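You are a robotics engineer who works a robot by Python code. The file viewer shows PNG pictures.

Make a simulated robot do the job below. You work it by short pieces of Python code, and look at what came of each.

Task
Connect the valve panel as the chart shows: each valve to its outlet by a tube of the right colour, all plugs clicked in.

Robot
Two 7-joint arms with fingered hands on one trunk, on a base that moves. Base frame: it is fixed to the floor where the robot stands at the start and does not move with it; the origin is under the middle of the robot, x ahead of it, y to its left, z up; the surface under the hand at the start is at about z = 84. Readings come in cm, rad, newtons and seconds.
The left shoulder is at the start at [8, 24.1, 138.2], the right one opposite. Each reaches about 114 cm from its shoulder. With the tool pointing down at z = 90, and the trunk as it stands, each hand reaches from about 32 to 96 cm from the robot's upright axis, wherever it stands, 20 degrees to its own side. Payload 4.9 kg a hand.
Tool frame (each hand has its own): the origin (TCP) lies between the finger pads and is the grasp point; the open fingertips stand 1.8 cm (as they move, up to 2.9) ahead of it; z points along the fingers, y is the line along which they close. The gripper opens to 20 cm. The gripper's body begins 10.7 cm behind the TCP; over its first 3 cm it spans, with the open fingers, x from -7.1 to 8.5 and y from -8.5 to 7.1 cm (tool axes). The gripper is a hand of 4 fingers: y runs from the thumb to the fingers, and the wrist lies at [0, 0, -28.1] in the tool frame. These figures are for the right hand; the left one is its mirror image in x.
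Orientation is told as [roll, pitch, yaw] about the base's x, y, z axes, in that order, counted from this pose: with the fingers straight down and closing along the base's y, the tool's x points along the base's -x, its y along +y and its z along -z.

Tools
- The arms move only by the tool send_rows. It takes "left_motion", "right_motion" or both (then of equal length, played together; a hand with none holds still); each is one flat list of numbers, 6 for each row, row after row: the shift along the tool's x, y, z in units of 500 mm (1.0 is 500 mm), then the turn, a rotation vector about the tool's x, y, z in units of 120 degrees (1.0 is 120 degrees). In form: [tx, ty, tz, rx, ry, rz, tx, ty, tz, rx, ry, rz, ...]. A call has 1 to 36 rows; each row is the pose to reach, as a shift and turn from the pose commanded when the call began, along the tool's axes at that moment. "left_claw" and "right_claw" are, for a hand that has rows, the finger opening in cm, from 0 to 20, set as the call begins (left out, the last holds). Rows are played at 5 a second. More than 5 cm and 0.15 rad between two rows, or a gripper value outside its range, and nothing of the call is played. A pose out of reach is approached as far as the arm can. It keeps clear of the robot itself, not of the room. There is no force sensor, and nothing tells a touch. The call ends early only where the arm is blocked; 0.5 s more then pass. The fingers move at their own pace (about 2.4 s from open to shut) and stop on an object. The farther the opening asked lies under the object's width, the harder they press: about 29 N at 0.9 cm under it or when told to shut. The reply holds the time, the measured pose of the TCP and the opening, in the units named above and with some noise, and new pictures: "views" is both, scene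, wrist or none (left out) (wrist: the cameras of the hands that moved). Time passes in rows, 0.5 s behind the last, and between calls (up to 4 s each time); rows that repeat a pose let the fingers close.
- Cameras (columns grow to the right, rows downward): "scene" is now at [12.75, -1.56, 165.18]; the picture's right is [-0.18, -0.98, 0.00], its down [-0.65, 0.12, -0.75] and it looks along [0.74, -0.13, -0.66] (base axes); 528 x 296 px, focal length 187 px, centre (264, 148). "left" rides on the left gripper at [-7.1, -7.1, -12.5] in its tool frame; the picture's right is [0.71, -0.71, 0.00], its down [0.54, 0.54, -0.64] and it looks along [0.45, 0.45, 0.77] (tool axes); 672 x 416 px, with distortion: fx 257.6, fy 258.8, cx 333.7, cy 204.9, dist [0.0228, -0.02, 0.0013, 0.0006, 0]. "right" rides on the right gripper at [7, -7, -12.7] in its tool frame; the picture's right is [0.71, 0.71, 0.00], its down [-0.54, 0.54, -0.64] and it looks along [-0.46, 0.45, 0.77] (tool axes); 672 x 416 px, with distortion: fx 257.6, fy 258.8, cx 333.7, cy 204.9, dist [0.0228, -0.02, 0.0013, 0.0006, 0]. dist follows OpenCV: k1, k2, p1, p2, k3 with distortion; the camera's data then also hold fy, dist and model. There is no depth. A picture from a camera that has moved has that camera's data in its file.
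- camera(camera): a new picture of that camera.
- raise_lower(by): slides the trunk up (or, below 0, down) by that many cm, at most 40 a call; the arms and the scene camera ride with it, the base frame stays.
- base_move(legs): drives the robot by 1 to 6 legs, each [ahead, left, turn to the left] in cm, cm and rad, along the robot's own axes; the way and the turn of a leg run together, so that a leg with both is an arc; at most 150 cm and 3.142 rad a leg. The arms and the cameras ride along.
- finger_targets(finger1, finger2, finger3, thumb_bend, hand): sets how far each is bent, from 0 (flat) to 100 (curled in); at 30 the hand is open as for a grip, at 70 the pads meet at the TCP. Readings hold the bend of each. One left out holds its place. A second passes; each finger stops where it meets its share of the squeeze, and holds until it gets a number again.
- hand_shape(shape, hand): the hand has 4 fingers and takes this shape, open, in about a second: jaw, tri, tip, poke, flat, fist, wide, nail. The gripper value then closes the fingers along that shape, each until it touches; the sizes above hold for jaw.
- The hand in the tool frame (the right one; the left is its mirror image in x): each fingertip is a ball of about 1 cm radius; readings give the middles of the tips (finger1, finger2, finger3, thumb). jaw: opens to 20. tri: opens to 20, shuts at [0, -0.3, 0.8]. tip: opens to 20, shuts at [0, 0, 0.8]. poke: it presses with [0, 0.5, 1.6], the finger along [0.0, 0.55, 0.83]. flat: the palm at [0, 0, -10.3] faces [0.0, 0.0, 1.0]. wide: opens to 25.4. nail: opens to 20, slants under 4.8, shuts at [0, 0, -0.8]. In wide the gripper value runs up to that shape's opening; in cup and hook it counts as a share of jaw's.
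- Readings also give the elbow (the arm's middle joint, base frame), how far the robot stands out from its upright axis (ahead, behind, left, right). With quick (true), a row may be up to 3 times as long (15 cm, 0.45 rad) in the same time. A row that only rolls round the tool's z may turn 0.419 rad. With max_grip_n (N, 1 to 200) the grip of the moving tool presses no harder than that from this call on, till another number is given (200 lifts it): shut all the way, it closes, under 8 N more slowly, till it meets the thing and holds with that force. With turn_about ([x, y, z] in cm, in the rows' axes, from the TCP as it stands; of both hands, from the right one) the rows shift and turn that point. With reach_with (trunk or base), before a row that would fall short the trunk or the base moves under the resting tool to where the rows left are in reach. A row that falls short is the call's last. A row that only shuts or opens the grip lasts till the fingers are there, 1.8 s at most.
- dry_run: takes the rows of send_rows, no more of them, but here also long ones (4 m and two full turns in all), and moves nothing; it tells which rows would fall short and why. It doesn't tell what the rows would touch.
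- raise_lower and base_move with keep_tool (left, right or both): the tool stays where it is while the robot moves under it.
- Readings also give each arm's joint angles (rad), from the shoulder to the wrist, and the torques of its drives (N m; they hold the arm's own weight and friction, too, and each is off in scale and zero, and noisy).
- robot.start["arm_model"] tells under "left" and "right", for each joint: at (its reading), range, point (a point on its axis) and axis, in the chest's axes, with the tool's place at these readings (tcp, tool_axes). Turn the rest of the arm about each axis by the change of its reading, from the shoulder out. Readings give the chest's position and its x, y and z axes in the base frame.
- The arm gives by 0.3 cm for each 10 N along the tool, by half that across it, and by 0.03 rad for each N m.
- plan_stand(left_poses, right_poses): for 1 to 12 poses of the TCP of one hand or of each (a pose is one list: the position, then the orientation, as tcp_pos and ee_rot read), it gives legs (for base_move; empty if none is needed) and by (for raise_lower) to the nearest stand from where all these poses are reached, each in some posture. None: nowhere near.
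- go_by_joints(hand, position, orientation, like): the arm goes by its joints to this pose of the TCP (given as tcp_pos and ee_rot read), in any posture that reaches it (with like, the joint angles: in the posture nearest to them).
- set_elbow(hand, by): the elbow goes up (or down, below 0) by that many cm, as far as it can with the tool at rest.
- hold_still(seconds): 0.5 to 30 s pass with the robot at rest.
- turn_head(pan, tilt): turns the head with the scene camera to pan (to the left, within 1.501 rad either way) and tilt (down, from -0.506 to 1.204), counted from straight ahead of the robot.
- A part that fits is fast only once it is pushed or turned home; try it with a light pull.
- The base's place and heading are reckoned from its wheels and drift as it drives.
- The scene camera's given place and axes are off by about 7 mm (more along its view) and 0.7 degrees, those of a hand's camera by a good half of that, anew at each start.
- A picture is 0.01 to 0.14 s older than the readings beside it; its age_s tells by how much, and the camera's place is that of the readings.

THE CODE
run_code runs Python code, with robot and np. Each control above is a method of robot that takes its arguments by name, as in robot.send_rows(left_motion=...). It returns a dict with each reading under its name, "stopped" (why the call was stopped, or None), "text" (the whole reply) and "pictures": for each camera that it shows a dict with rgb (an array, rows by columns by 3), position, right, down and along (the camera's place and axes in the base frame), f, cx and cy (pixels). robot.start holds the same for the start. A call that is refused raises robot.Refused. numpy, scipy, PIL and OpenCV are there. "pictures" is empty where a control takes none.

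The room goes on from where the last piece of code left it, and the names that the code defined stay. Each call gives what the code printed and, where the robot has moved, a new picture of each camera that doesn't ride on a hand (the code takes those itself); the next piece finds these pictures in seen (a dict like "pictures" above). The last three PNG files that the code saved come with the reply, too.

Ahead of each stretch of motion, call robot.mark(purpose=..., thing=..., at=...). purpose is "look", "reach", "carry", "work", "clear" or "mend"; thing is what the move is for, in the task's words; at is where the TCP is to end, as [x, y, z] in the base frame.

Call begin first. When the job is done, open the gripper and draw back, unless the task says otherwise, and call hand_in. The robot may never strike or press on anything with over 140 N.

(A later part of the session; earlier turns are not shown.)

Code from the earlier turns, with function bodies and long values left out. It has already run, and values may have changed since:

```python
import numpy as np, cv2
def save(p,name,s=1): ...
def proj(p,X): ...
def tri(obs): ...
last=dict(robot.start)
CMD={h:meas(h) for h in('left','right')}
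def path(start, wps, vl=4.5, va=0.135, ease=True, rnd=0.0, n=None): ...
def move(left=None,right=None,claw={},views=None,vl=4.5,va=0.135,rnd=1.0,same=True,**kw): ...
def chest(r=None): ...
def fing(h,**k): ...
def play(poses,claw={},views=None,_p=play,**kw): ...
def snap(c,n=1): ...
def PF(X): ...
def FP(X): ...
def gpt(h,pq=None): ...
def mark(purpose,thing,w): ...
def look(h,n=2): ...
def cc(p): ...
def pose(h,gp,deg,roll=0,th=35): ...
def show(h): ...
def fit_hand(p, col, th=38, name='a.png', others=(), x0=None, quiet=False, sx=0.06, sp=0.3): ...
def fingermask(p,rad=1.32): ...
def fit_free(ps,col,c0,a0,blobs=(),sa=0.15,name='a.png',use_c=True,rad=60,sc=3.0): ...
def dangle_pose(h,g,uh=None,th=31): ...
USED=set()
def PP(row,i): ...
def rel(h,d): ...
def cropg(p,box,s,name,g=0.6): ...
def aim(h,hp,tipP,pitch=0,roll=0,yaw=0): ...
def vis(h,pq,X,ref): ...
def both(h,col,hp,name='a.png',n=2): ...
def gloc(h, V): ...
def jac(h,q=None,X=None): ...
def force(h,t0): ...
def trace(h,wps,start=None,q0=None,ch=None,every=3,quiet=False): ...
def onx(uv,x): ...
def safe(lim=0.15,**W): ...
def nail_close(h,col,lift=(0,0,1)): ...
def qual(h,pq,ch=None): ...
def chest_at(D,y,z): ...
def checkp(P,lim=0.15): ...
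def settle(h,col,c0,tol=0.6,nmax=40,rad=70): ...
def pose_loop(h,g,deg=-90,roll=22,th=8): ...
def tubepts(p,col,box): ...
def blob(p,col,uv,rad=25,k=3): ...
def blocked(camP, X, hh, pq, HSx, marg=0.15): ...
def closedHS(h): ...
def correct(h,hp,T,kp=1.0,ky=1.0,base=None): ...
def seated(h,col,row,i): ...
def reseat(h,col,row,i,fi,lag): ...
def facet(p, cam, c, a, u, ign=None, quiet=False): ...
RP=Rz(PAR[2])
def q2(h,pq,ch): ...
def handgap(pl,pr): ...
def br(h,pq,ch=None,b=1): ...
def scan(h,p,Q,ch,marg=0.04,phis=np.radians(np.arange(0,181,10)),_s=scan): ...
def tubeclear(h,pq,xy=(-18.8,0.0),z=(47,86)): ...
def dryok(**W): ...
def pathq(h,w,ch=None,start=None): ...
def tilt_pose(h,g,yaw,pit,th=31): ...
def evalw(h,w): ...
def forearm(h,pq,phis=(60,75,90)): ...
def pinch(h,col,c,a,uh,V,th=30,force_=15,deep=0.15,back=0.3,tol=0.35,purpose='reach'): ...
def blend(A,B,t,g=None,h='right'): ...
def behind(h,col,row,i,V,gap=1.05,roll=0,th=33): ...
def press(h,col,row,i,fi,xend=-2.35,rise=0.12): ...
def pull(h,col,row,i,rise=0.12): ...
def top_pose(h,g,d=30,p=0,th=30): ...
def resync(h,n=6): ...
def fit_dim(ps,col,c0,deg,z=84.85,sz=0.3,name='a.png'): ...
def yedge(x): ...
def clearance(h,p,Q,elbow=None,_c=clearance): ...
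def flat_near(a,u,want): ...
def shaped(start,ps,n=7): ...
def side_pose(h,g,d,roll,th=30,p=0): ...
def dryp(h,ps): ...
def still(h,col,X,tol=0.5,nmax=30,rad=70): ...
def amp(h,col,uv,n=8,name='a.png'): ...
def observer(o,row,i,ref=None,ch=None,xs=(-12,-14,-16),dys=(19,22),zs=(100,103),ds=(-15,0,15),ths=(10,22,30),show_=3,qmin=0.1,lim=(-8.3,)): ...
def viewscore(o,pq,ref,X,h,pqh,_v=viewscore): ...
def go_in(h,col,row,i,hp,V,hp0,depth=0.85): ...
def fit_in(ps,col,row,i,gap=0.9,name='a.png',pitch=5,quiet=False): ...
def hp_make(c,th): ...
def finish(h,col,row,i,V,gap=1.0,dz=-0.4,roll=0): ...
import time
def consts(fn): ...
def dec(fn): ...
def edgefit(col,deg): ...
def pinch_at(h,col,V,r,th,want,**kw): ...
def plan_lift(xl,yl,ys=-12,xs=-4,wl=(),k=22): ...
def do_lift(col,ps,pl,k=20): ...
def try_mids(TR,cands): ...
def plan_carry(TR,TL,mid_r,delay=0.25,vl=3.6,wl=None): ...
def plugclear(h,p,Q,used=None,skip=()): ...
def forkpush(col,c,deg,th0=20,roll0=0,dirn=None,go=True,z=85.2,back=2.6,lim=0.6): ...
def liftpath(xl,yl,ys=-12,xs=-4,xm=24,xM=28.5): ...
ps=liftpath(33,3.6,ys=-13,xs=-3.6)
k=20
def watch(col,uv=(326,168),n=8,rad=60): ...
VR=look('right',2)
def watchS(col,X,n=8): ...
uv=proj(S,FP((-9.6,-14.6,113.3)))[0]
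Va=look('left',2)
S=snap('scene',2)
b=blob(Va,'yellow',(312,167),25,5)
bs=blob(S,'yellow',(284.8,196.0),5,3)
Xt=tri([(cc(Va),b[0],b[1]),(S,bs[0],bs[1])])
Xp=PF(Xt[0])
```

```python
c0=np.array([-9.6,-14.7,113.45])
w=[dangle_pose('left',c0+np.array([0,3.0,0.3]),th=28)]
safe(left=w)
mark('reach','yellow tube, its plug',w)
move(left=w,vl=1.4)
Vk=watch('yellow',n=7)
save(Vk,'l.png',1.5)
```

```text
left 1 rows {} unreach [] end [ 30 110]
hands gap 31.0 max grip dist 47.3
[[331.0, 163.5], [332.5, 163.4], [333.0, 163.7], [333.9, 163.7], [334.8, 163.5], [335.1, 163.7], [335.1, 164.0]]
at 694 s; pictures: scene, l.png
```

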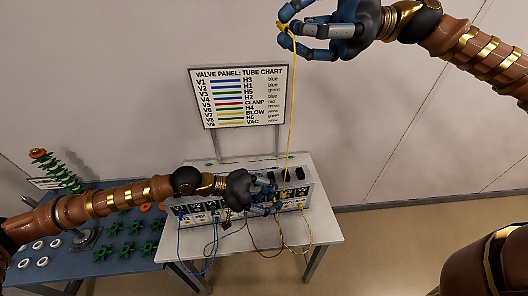

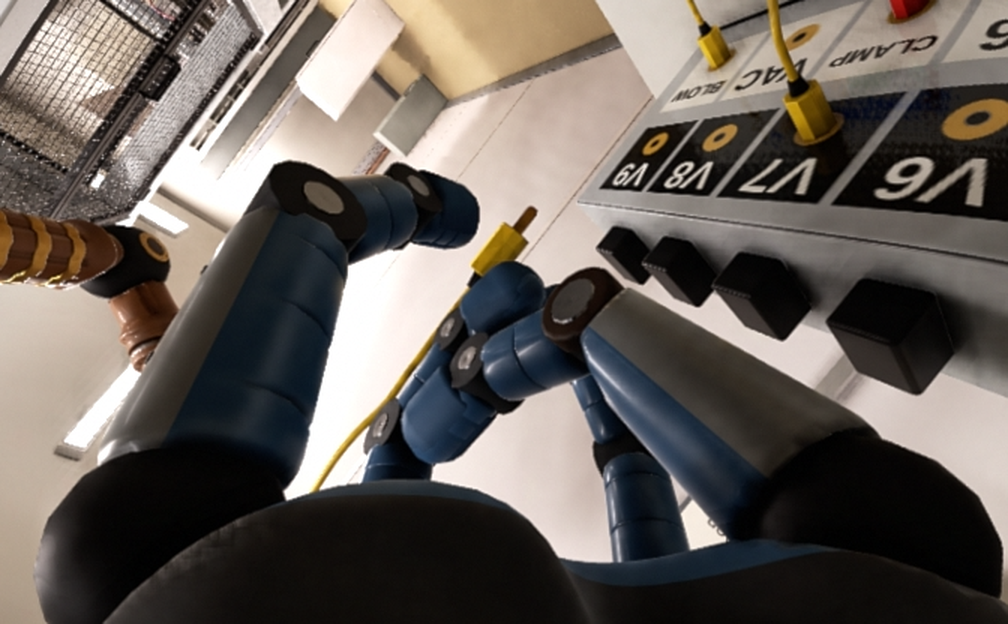

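```python
def swing(col,uv=(328,165),n=26,rad=45):
    hist=[];ims=[]
    for k in range(n):
        Vk=look('left',1); b=blob(Vk,col,uv,rad,5); hist.append(b if b is not None else [np.nan]*2); ims.append(Vk)
    hist=np.array(hist); print(np.round(hist[:,0],0).tolist(),np.round([np.nanmin(hist[:,1]),np.nanmax(hist[:,1])],1))
    m=0.5*(np.nanmax(hist,0)+np.nanmin(hist,0)); k=np.nanargmin(np.linalg.norm(hist-m,axis=1))
    return ims[k],np.nanmax(hist,0)-np.nanmin(hist,0),ims
Vk,ptp,ims=swing('yellow'); print(ptp,last['time_s'])
r=fit_free([Vk],'yellow',c0,(0,0,-1),sa=0.2,sc=0.8,use_c=True)
c,a,u=r
print(facet(Vk,cc(Vk),FP(c),RP@a,RP@u,fingermask(Vk)))
```

```text
[337.0, 337.0, 337.0, 337.0, 337.0, 337.0, 337.0, 338.0, 337.0, 338.0, 338.0, 338.0, 337.0, 338.0, 338.0, 338.0, 338.0, 338.0, 338.0, 338.0, 338.0, 338.0, 338.0, 338.0, 338.0, 338.0] [163.7 164.2]
[1.17 0.55] 690.2
yellow [ -9.17 -14.14 113.54] a [-0.01  0.02 -1.  ] u [-0.24  0.97  0.02] rms 0.12 n 123 sd [0.08 0.16 0.03] [0.4 1.9 3.5]
facet: turn 6.6 contrast 1.4 rows 5
(array([0.64, 0.76, 0.02]), np.float64(1.3620508942182772))
at 707 s; pictures: a.png
```

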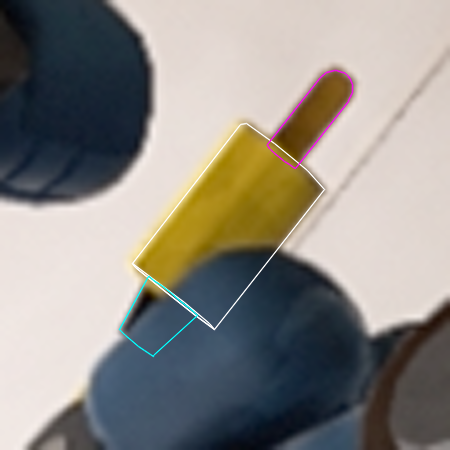

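```python
c=np.array([-9.15,-14.2,113.52]); a=np.array([0,0,-1.]); uh=np.array([-0.21,0.98,0])
hpL=pinch('left','yellow',c,a,uh,Vk,th=29,deep=0.3,tol=0.28,pre=1.2)
VR=look('right',2); hpR=fit_hand(VR,'yellow',18,name='c.png',sp=0.05)
```

```text
left 2 rows {} unreach [] end [ 30 120]
hands gap 29.8 max grip dist 47.3
left c [ 0.05 -0.42  0.74] tip [ 0.09 -2.79  2.03] theta 28.6 yaw -0.8 spin -2 pinch behind/above 0.32 -0.23 rms 0.13 n 134 sd [0.05 0.03 0.1 ] [0.5 1.2]
offset x,along,up 0.05 0.04 -0.05
left [67.0, 81.0, 67.0, 100.0] [[-1.73, -0.09, 0.92], [-0.01, -0.48, -1.6], [1.69, 0.04, 0.9], [0.06, 3.29, -5.38]] 5.72
spacing 3.23 [[-1.6, -0.08, 0.99], [-0.04, -0.53, -1.6], [1.63, 0.05, 1.04], [0.02, 3.27, -5.34]]
left c [ 0.04 -0.46  1.04] tip [ 0.18 -2.84  2.32] theta 28.3 yaw -3.0 spin 0 pinch behind/above 0.41 -0.19 rms 0.19 n 110 sd [0.05 0.03 0.11] [0.7 1.1]
facet: turn 1.8 contrast 1.8 rows 3
right c [-0.13 -0.37  1.22] tip [-0.56 -2.95  1.87] theta 13.8 yaw 9.1 spin 47 pinch behind/above 0.5 0.02 rms 0.28 n 112 sd [0.06 0.04 0.12] [1.4 2.6]
at 719 s; pictures: scene, a.png, b.png, c.png
```

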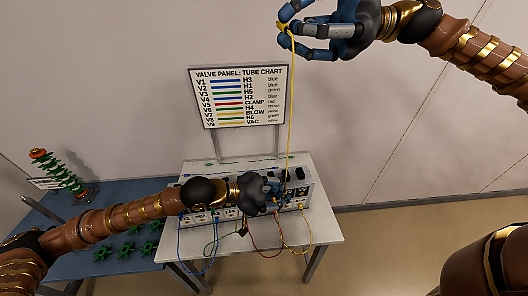

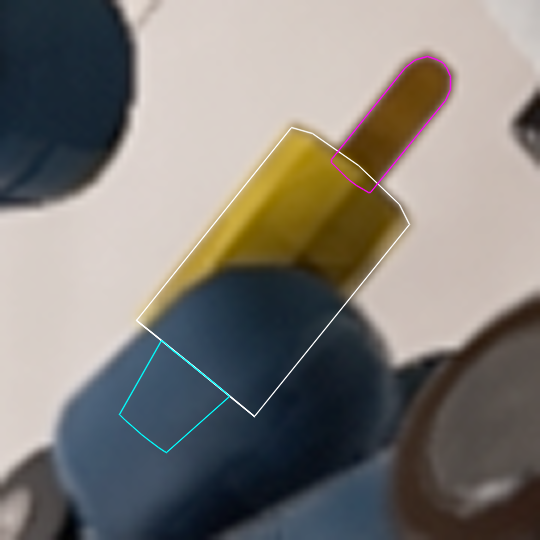

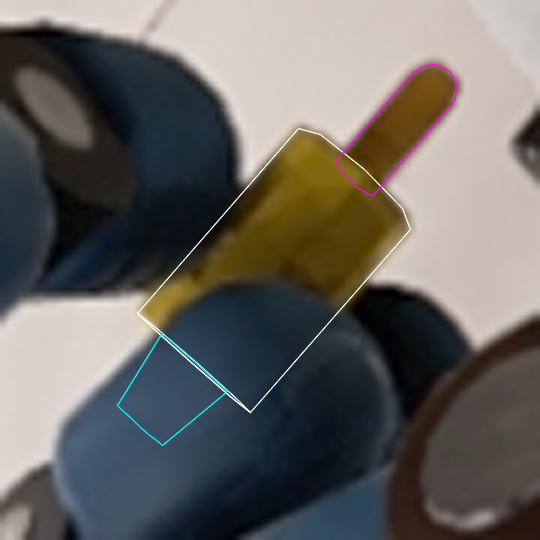

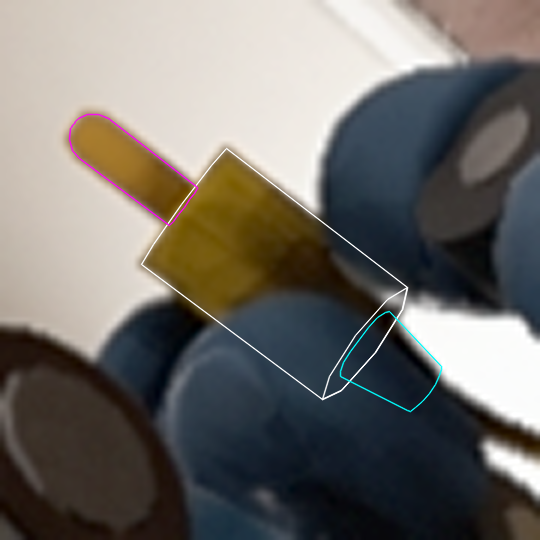

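```python
def pclear(h,ps):
    out={}
    for pq in ps:
        for k,v in plugclear(h,*pq).items():
            o=out.get(k,(9,9)); out[k]=(min(o[0],v[0]),min(o[1],v[1]))
    return out
H=PP(0,7)
hpA=dict(hpR); a_=hpA['a'].copy(); a_[0]*=0.5; hpA['a']=a_/np.linalg.norm(a_)   # the sag of the pinch halves once the hand is upright
TR=aim('right',hpA,H+np.array([-1.5,0,0]),pitch=13)
TL=side_pose('left',(-14,H[1]+18.5,99.5),0,0,22)
pr,pl,ok=plan_carry(TR,TL,[(0.2,(-6,-21,138)),(0.5,(-7,-24,110)),(0.9,(-6.0,-19.8,94.5))])
print(pclear('right',pr),pclear('left',pl), min(q2('right',x,chest()) for x in pr[8:]))
```

```text
left 25 rows {} unreach []
right 25 rows {'panel': 3.1, 'valves': 5.5, 'table': 3.4} unreach []
hands gap 5.3 max grip dist 46.1
True True
{(1, 6): (2.8, -1.2), (0, 8): (2.0, 1.4), (0, 6): (1.6, 1.4)} {} 0.11279822308855669
at 719 s; pictures: scene
```

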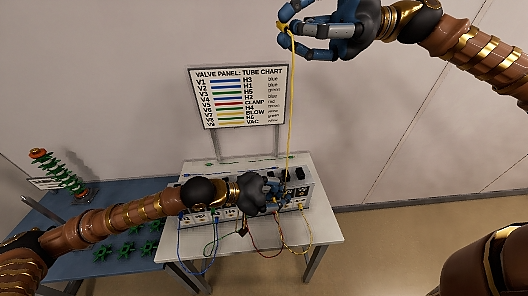

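```python
for ro in (-12,-8,0,8,12):
    T=aim('right',hpA,H+np.array([0.5,0,0]),pitch=12,roll=ro); T1=aim('right',hpA,H+np.array([-1.5,0,0]),pitch=13,roll=ro)
    print(ro,(RP.T@T[1][:,2]).round(2),pclear('right',[T,T1]),round(clearance('right',*T)['panel'],2),'|',pclear('right',[pose('right',H+np.array([x,0,0]),0,ro,33) for x in(-4.5,-3)]),(RP.T@pose('right',H,0,ro,33)[1][:,2]).round(2))
```

```text
-12 [ 0.43 -0.22 -0.87] {(0, 6): (0.1, 0.7), (1, 6): (2.2, 0.3), (0, 8): (1.7, 2.0)} 0.97 | {(0, 6): (0.6, 0.7), (1, 6): (2.7, 0.4), (0, 8): (1.9, 2.2)} [ 0.54 -0.17 -0.82]
-8 [ 0.44 -0.15 -0.89] {(0, 6): (0.2, 0.9), (1, 6): (1.9, -0.1), (0, 8): (1.4, 1.7)} 0.98 | {(0, 6): (0.7, 0.8), (1, 6): (3.3, -0.3), (0, 8): (1.6, 1.9)} [ 0.54 -0.12 -0.83]
0 [ 0.44 -0.02 -0.9 ] {(0, 6): (0.7, 1.4), (1, 6): (1.4, -0.7), (0, 8): (0.9, 1.1)} 0.99 | {(0, 6): (1.1, 1.3), (1, 6): (2.9, -1.1), (0, 8): (1.1, 1.3)} [ 0.54 -0.   -0.84]
8 [ 0.44  0.12 -0.89] {(0, 6): (1.3, 2.0), (1, 6): (1.4, -0.4), (0, 8): (0.4, 0.7)} 0.78 | {(0, 6): (1.6, 1.9), (1, 6): (2.6, -0.4), (0, 8): (0.7, 0.8)} [ 0.54  0.12 -0.83]
12 [ 0.43  0.18 -0.88] {(0, 6): (1.6, 2.3), (1, 6): (1.6, -0.3), (0, 8): (0.3, 0.5)} 0.63 | {(0, 6): (1.9, 2.2), (1, 6): (2.3, -0.4), (0, 8): (0.6, 0.7)} [ 0.54  0.17 -0.82]
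at 719 s; pictures: none, as the robot has not moved
```

```python
TR=aim('right',hpA,H+np.array([-1.3,0,0]),pitch=13,roll=4)
pr,pl,ok=plan_carry(TR,TL,[(0.2,(-6,-21,138)),(0.5,(-7,-24,110)),(0.9,(-6.0,-20.2,94.5))])
print(pclear('right',pr))
assert ok
mark('carry','yellow tube, plug to VAC',pr)
play({'left':pl,'right':pr})
hp,V,O=both('right','yellow',hpR)
save(V,'r.png',1.5); save(O,'l.png',1.5); print(H)
```

```text
left 25 rows {} unreach []
right 25 rows {'panel': 2.9, 'valves': 5.2, 'table': 3.2} unreach []
hands gap 6.1 max grip dist 46.1
True True
{(1, 6): (2.6, -0.6), (0, 8): (1.6, 1.0), (0, 6): (1.8, 1.6)}
left off by [0.19 0.19 0.19] [-0. -0.  0.]
right tip [ -1.29 -19.46  89.03] yaw -1.2 pitch 9.4 | tool tip [-0.14 -2.98  1.97] theta 17.6 behind 0.48 rms 0.26 [104, 48]
[  0.   -19.16  89.02]
at 726 s; pictures: scene, a.png, r.png, l.png
```

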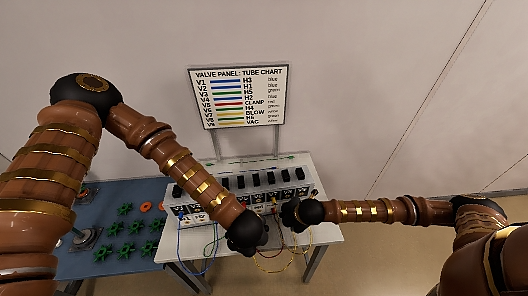

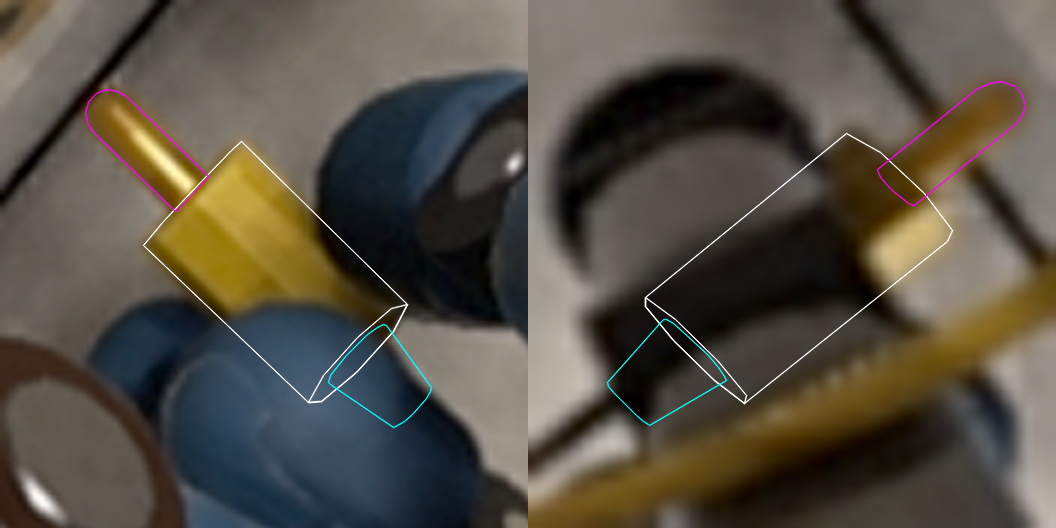

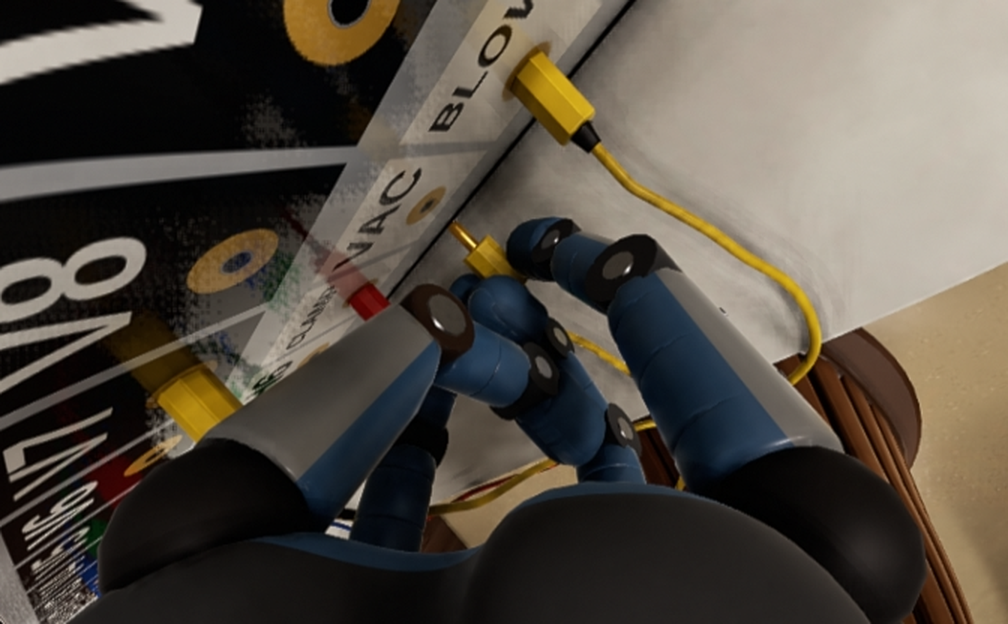

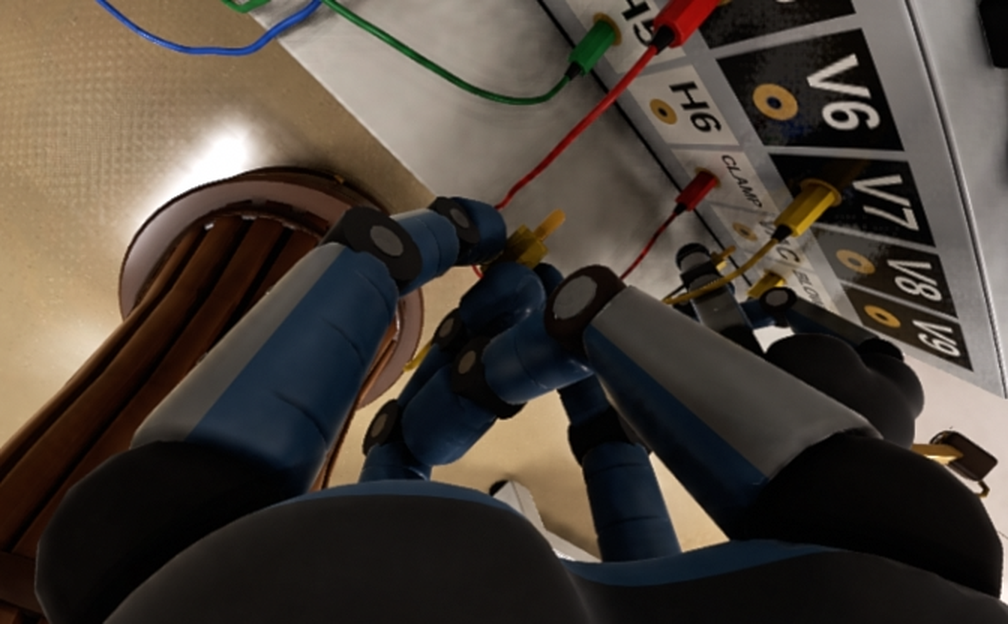

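```python
fi,V,O=go_in('right','yellow',0,7,hp,V,hpR,depth=0.85)
```

```text
right tip [ -1.4  -19.45  89.52] yaw -3.3 pitch 11.1 | tool tip [-0.19 -3.11  1.49] theta 15.9 behind 0.47 rms 0.40 [60]
Traceback (most recent call last):
  File "code251", line 1, in <module>
    fi,V,O=go_in('right','yellow',0,7,hp,V,hpR,depth=0.85)
           ~~~~~^^^^^^^^^^^^^^^^^^^^^^^^^^^^^^^^^^^^^^^^^^
AssertionError: fits differ
at 726 s; pictures: none, as the robot has not moved
```

```python
fi,V,O=go_in('right','yellow',0,7,hp,V,hp,depth=0.85)
```

```text
right tip [ -1.25 -19.36  88.87] yaw 0.4 pitch 8.6 | tool tip [-0.23 -2.93  2.15] theta 18.6 behind 0.49 rms 0.35 [111]
right 1 rows {'panel': 0.8, 'valves': 3.1, 'table': 3.9} unreach [] end [ 30 120]
hands gap 6.7 max grip dist 24.1
gap 1.08 yaw -1.8 pitch 3.1 rear [ -3.57 -19.06  88.83] grip pt [ -2.51 -19.14  89.38] rms 0.09 [13, 0] shift [0. 0. 0.]
[[1.41, 0.21, 1.07], [-0.07, -0.51, -1.53], [-1.6, 0.24, 1.13], [-0.01, 3.29, -5.3]] [ -2.44 -19.1   89.24] [ -2.33 -19.06  89.25]
at 729 s; pictures: scene, a.png, b.png
```

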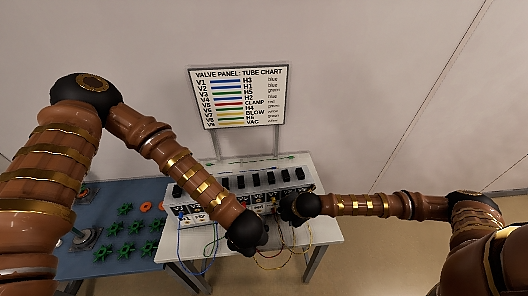

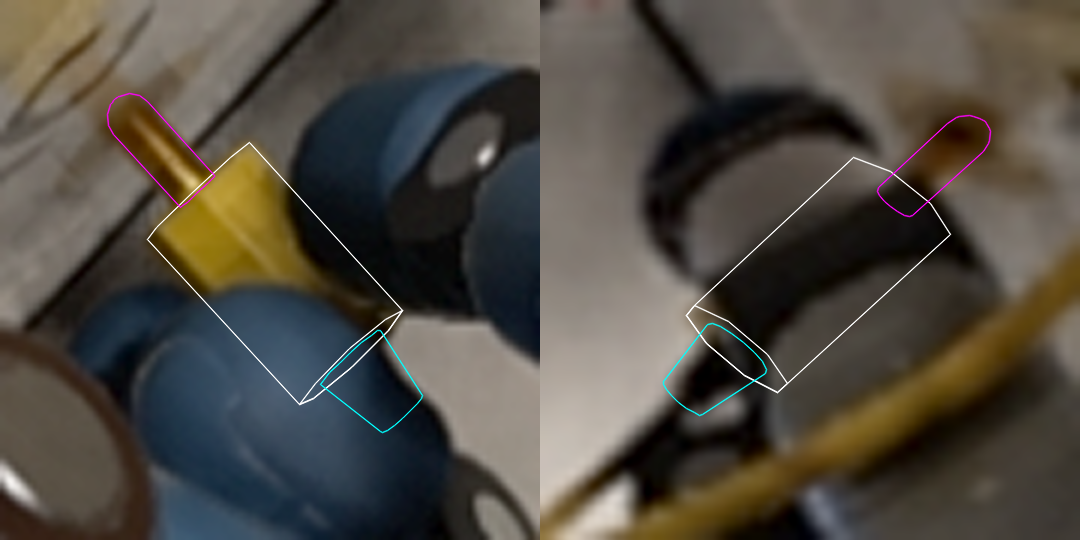

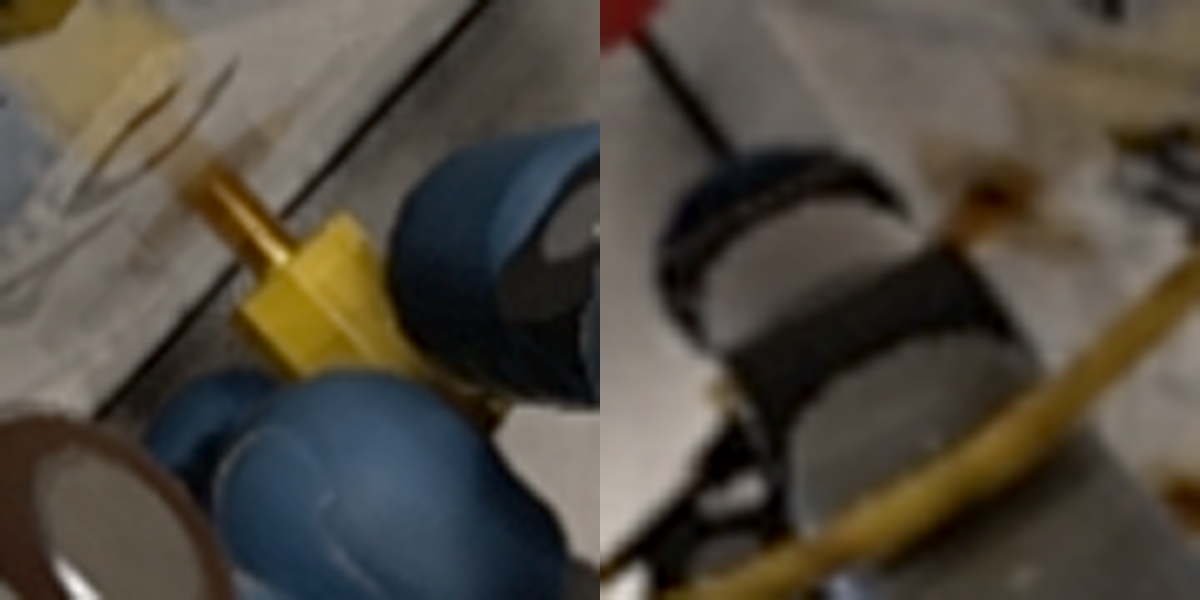

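```python
cs=behind.__code__.co_consts; print([x for x in cs if x==65])
behind.__code__=behind.__code__.replace(co_consts=tuple(66 if (type(x) is int and x==65) else x for x in cs))
fi,V,O=finish('right','yellow',0,7,V,gap=1.08,dz=-0.4,roll=3)
print(USED)
```

```text
[65]
right 1 rows {'panel': 3.5, 'table': 3.3} unreach [] end [ 50 120]
hands gap 5.6 max grip dist 23.6
right [66.0, 80.0, 66.0, 100.0] [[1.48, 0.14, 1.09], [0.0, -0.48, -1.43], [-1.88, -0.01, 0.78], [0.07, 3.3, -5.34]] 5.78
right off by [ 0.22 -0.2   0.25] [ 0.02  0.01 -0.01]
gap 1.38 yaw 3.7 pitch 3.8 rear [ -3.86 -19.41  88.78] grip pt [ -4.25 -19.13  88.75] rms 0.27 [11, 2] shift [-0.01 -0.01 -0.01]
Traceback (most recent call last):
  File "code253", line 3, in <module>
    fi,V,O=finish('right','yellow',0,7,V,gap=1.08,dz=-0.4,roll=3)
           ~~~~~~^^^^^^^^^^^^^^^^^^^^^^^^^^^^^^^^^^^^^^^^^^^^^^^^
  File "code199", line 3, in finish
    assert 0.3<fi['gap']<1.25 and abs(fi['a'][2])<0.22 and fi['rms']<0.45,'plug not standing in the port'
           ^^^^^^^^^^^^^^^^^^^^^^^^^^^^^^^^^^^^^^^^^^^^^^^^^^^^^^^^^^^^^^
AssertionError: plug not standing in the port
at 733 s; pictures: scene, a.png, b.png, c.png
```

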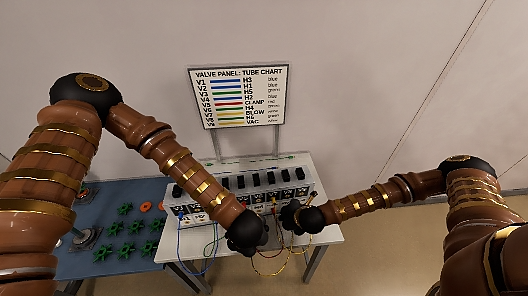

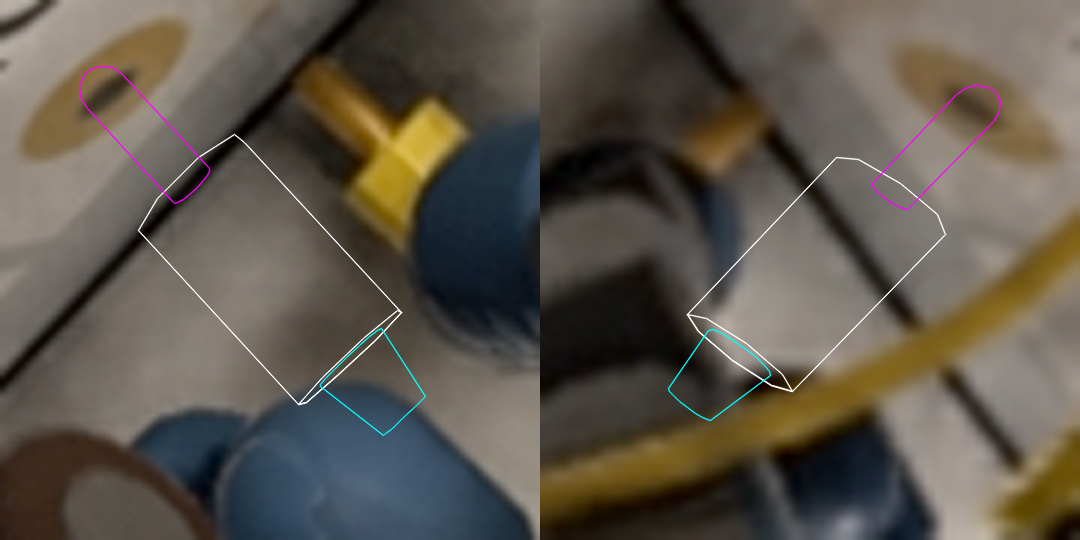

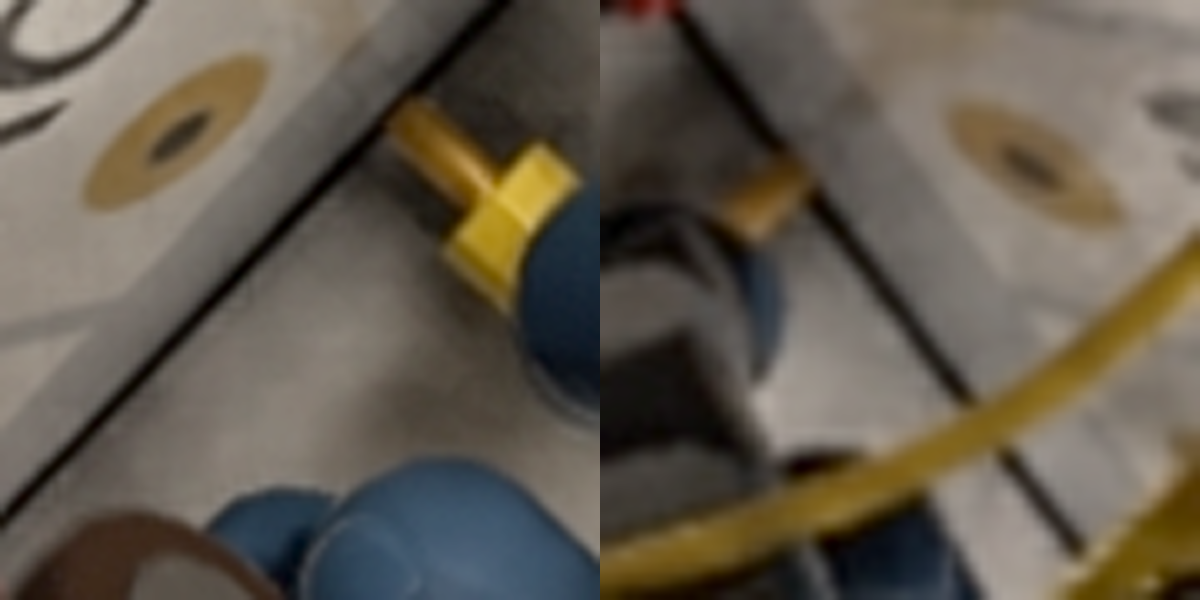

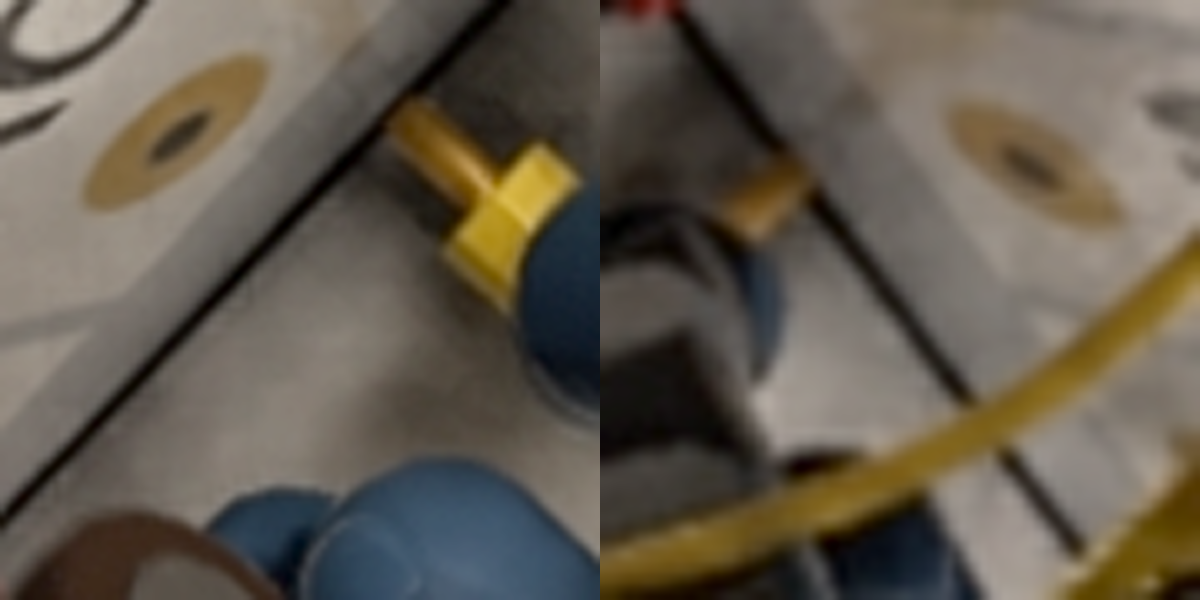

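```python
behind.__code__=behind.__code__.replace(co_consts=cs)
V=look('right',2); O=look('left',2); save(V,'r.png',1.5); save(O,'l.png',1.5)
S=snap('scene',3); uv=proj(S,FP((-10,-12,88)))[0]
cropg(S,(int(uv[0])-55,int(uv[1])-45,int(uv[0])+55,int(uv[1])+55),8,'c.png',0.8)
hpL=fit_hand(O,'yellow',28,name=None,sp=0.05)
```

```text
left c [-0.05 -0.53  0.76] tip [ 0.22 -3.04  1.72] theta 20.9 yaw -5.6 spin -3 pinch behind/above 0.38 -0.43 rms 0.34 n 118 sd [0.11 0.06 0.21] [0.9 1.7]
at 733 s; pictures: r.png, l.png, c.png
```

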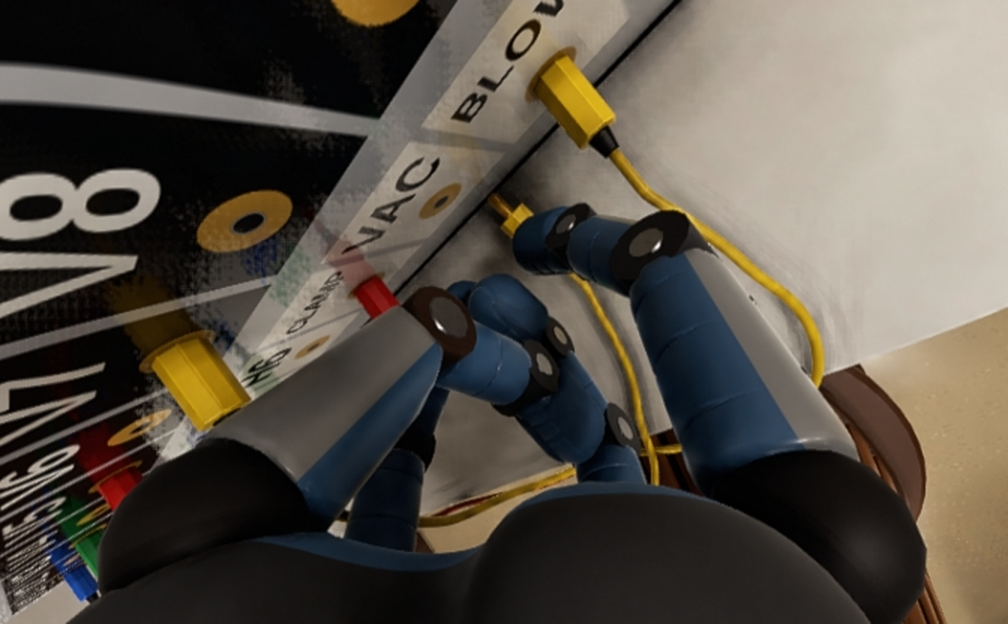

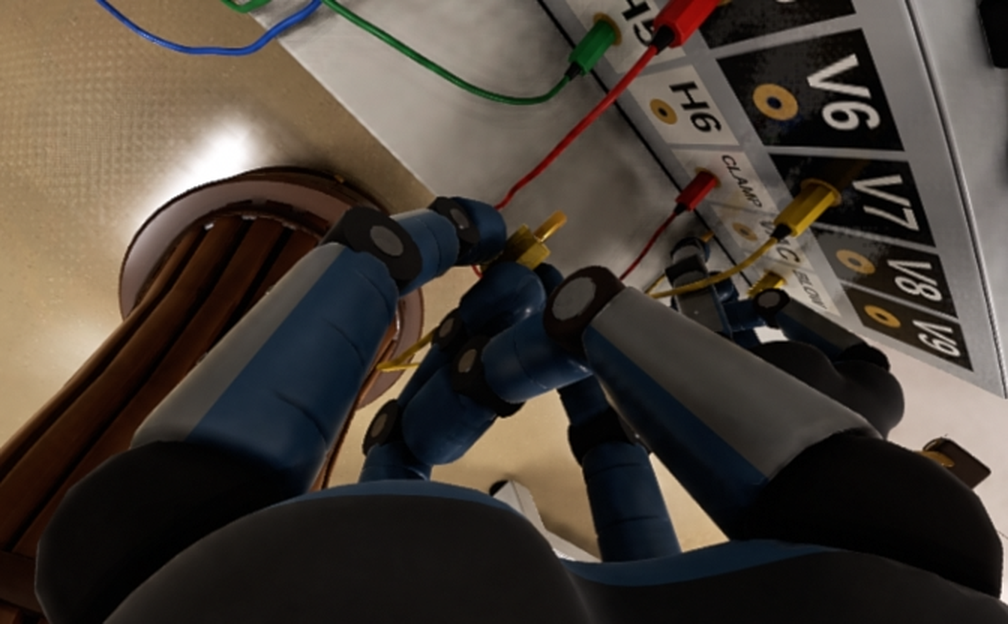

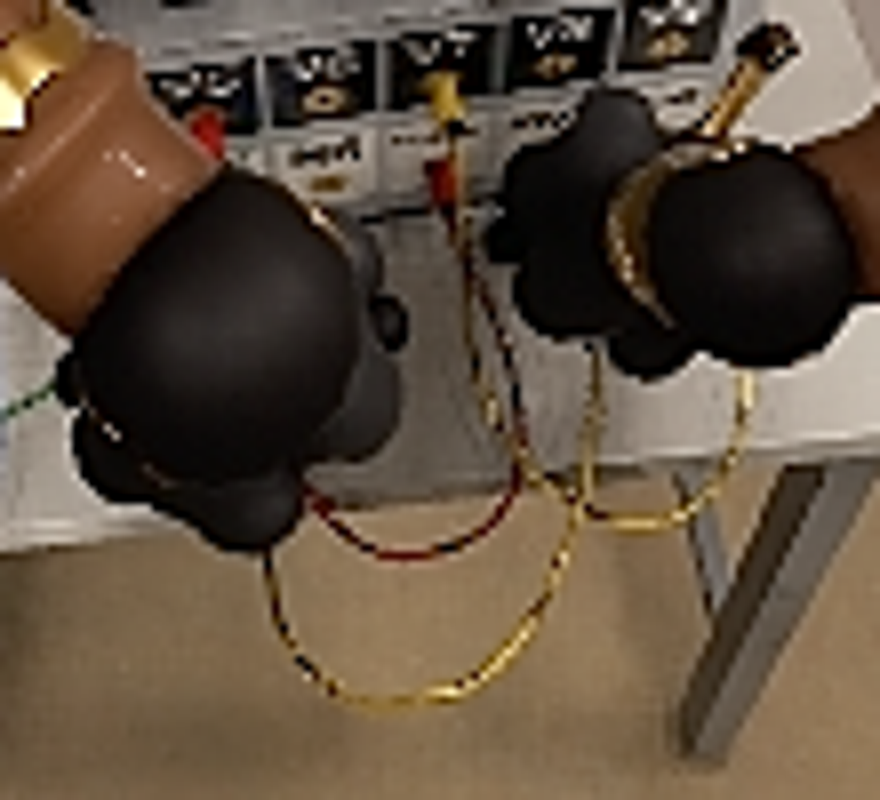

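```python
wr=[rel('right',(-0.8,-0.3,6)),blend(CMD['right'],dangle_pose('right',(-9.5,-25.5,113.5)),0.55,g=np.array([-7,-27,106.])),dangle_pose('right',(-9.5,-25.5,113.5))]
pr=path(CMD['right'],wr,3.2,0.12,rnd=1.5)
w1=[side_pose('left',(-13,-3,110),10,45,26),side_pose('left',(-7,-14,122),30,88),side_pose('left',(-3.5,-20.5,129),30,90)]
p1=path(CMD['left'],w1,2.8,0.11,rnd=2.0,ease=False)
p2=path(w1[-1],[side_pose('left',(-4,-21,161),30,90)],2.6,0.1,ease=False)
pl=[CMD['left']]*3+shaped(CMD['left'],p1+p2)
print(len(pr),len(pl),len(p1))
print(checkp({'left':pl,'right':pr},0.8),dryp('left',pl),dryp('right',pr),pclear('right',pr),pclear('left',pl))
print([round(np.linalg.norm(gpt('left',pq)-np.array([-2.7,-19.5,84.7])),1).item() for pq in pl])
```

```text
21 41 19
left 41 rows {} unreach [8, 10, 12]
right 41 rows {'panel': 3.7, 'valves': 5.0, 'table': 4.8} unreach []
hands gap 5.1 max grip dist 48.0
left hand would fall short: row 6, 7, 8 (row 6: joint 4 at its end (1 is at the shoulder); short by 2.9 cm and 0.209 rad; another posture of the arm reaches the last pose; with reach_with the robot looks for a place from which the rows are in reach)
left fingertips at the last pose, as now bent (base frame): [[60.5, 9.4, 159.6], [62.8, 10.9, 161.1], [60.5, 9.4, 162.8], [63.0, 16.3, 161.2]]
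False False True {(1, 6): (2.8, -0.7), (0, 8): (2.3, 2.1)} {}
[26.5, 26.5, 26.5, 26.6, 26.7, 26.9, 27.2, 27.7, 28.2, 28.9, 29.5, 30.2, 30.8, 31.5, 32.1, 32.8, 33.6, 34.4, 35.4, 36.6, 37.9, 39.3, 41.0, 42.8, 44.9, 47.0, 49.3, 51.7, 54.2, 56.6, 59.1, 61.6, 64.0, 66.5, 68.9, 71.0, 72.8, 74.2, 75.3, 76.0, 76.3]
at 733 s; pictures: scene
```

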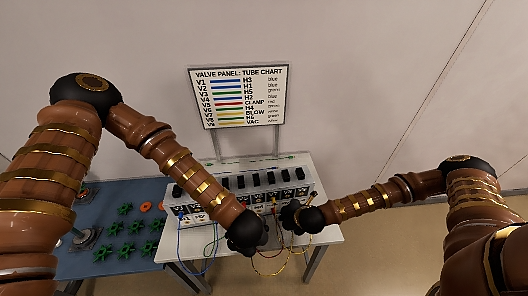

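```python
for mids in ([((-8.5,-6,106),0,35,24),((-3.5,-13,119),20,85,28)],[((-8,-7,104),0,30,22),((-3,-14,118),15,80,26)]):
    w1=[side_pose('left',*m) for m in mids]+[side_pose('left',(-3.5,-20.5,129),30,90)]
    p1=path(CMD['left'],w1,2.8,0.11,rnd=2.0,ease=False)
    p2=path(w1[-1],[side_pose('left',(-4,-21,161),30,90)],2.6,0.1,ease=False)
    pl=[CMD['left']]*4+shaped(CMD['left'],p1+p2)
    ok=checkp({'left':pl,'right':pr},0.8) and dryp('left',pl)
    print(ok,len(pl),pclear('left',pl),round(min(q2('left',x,chest()) for x in pl[:24:2]),2))
    if ok: break
print([round(np.linalg.norm(gpt('left',pq)-np.array([-2.7,-19.5,84.7])),1).item() for pq in pl])
```

```text
left 42 rows {'valves': 4.5} unreach []
right 42 rows {'panel': 3.7, 'valves': 5.0, 'table': 4.8} unreach []
hands gap 5.1 max grip dist 48.0
True 42 {} 0.07
[26.5, 26.5, 26.5, 26.5, 26.4, 26.3, 26.1, 26.0, 25.8, 25.7, 25.8, 26.0, 26.4, 27.0, 27.7, 28.6, 29.6, 30.7, 32.0, 33.3, 34.8, 36.4, 38.2, 40.2, 42.3, 44.6, 46.9, 49.3, 51.7, 54.2, 56.6, 59.1, 61.6, 64.0, 66.5, 68.9, 71.0, 72.8, 74.2, 75.3, 76.0, 76.3]
at 733 s; pictures: scene
```

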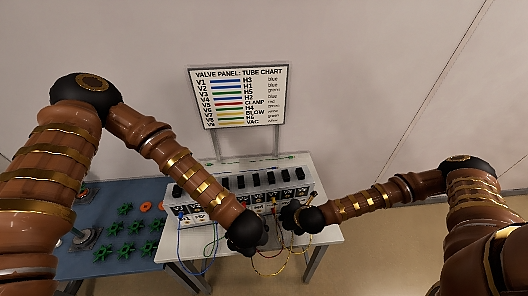

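```python
k=23
pr2=pr+[pr[-1]]*(k-len(pr))
mark('mend','yellow tube, its fallen plug',pl)
play({'left':pl[:k],'right':pr2[:k]})
fing('right',finger1=62.5,finger3=62.5)
S=snap('scene',2); uv=proj(S,FP((-10,-15,100)))[0]
cropg(S,(int(uv[0])-65,int(uv[1])-65,int(uv[0])+65,int(uv[1])+55),7,'c.png',0.8)
V=look('right',1); save(V,'r.png',1.5)
```

```text
left off by [0.   0.3  0.23] [-0.01  0.   -0.  ]
right off by [ 0.36 -0.69  0.43] [ 0.02  0.01 -0.01]
right [62.0, 81.0, 62.0, 100.0] [[2.99, -0.01, 0.82], [-0.05, -0.69, -1.62], [-3.02, 0.04, 0.85], [0.07, 3.3, -5.34]] 6.06
at 741 s; pictures: scene, c.png, r.png
```

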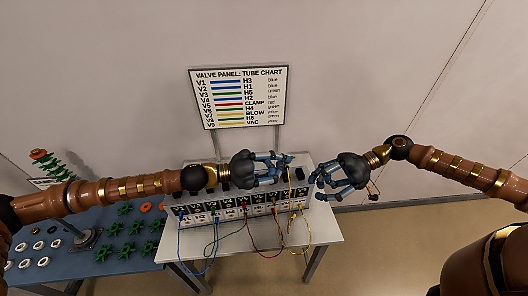

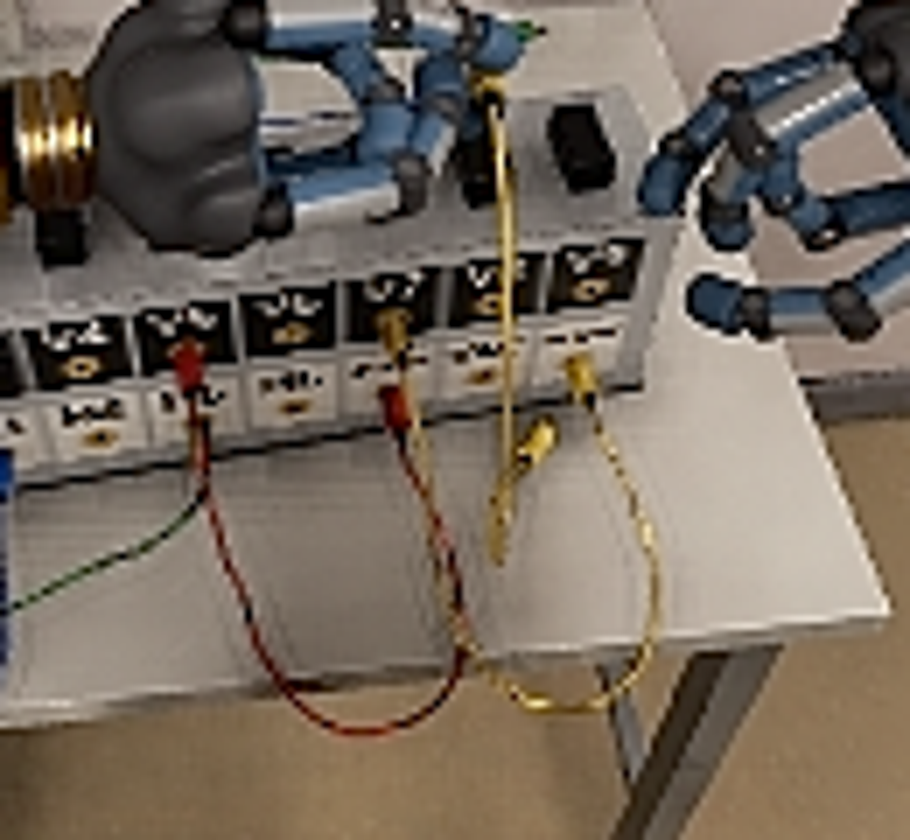

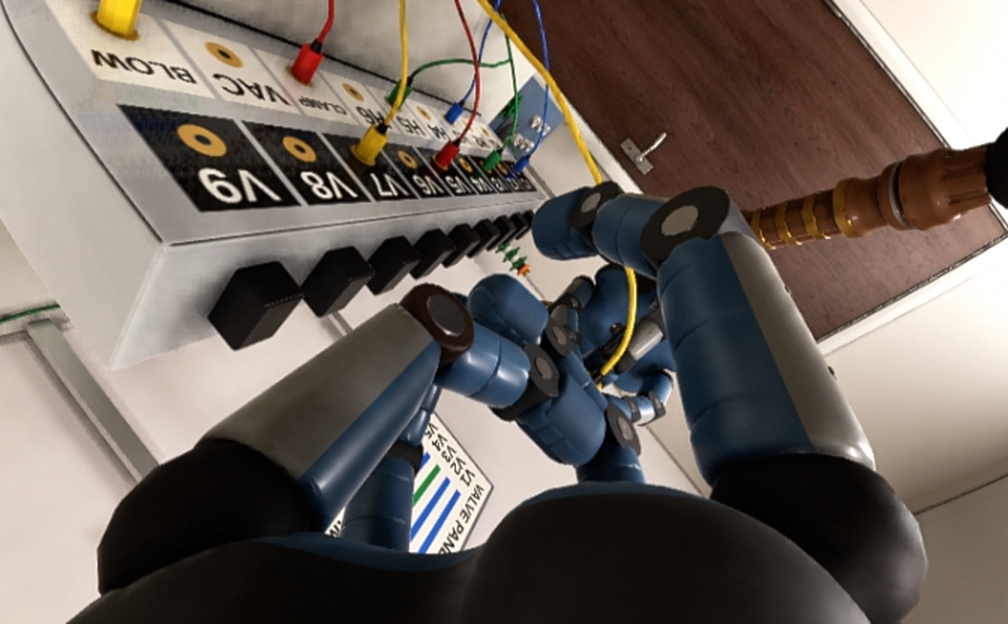

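```python
play({'left':pl[k:]})
def watchH(h,col,uv,n=5,rad=70):
    hist=[]
    for k in range(n):
        Vk=look(h,1); b=blob(Vk,col,uv,rad,5); hist.append(b if b is not None else [np.nan]*2)
    print(np.round(hist,1).tolist()); return Vk
uv=proj(cc(look('right',1)),FP((-9.6,-19.4,113.4)))[0]; print(uv)
Va=watchH('right','yellow',uv); save(Va,'r.png',1.5)
VL=look('left',1); hpL=fit_hand(VL,'yellow',21,name='b.png',sp=0.05)
```

```text
left off by [-0.08  0.28  0.36] [-0.  0. -0.]
[365.77 157.93]
[[349.5, 179.5], [349.5, 179.5], [349.5, 179.5], [349.5, 179.5], [349.0, 179.5]]
left c [ 0.92 -0.42  1.87] tip [-0.21 -2.69  2.8 ] theta 20.2 yaw 24.7 spin -58 pinch behind/above 0.2 1.23 rms 0.94 n 28 sd [0.2  0.13 0.41] [2.5 2.8]
at 753 s; pictures: scene, r.png, b.png
```

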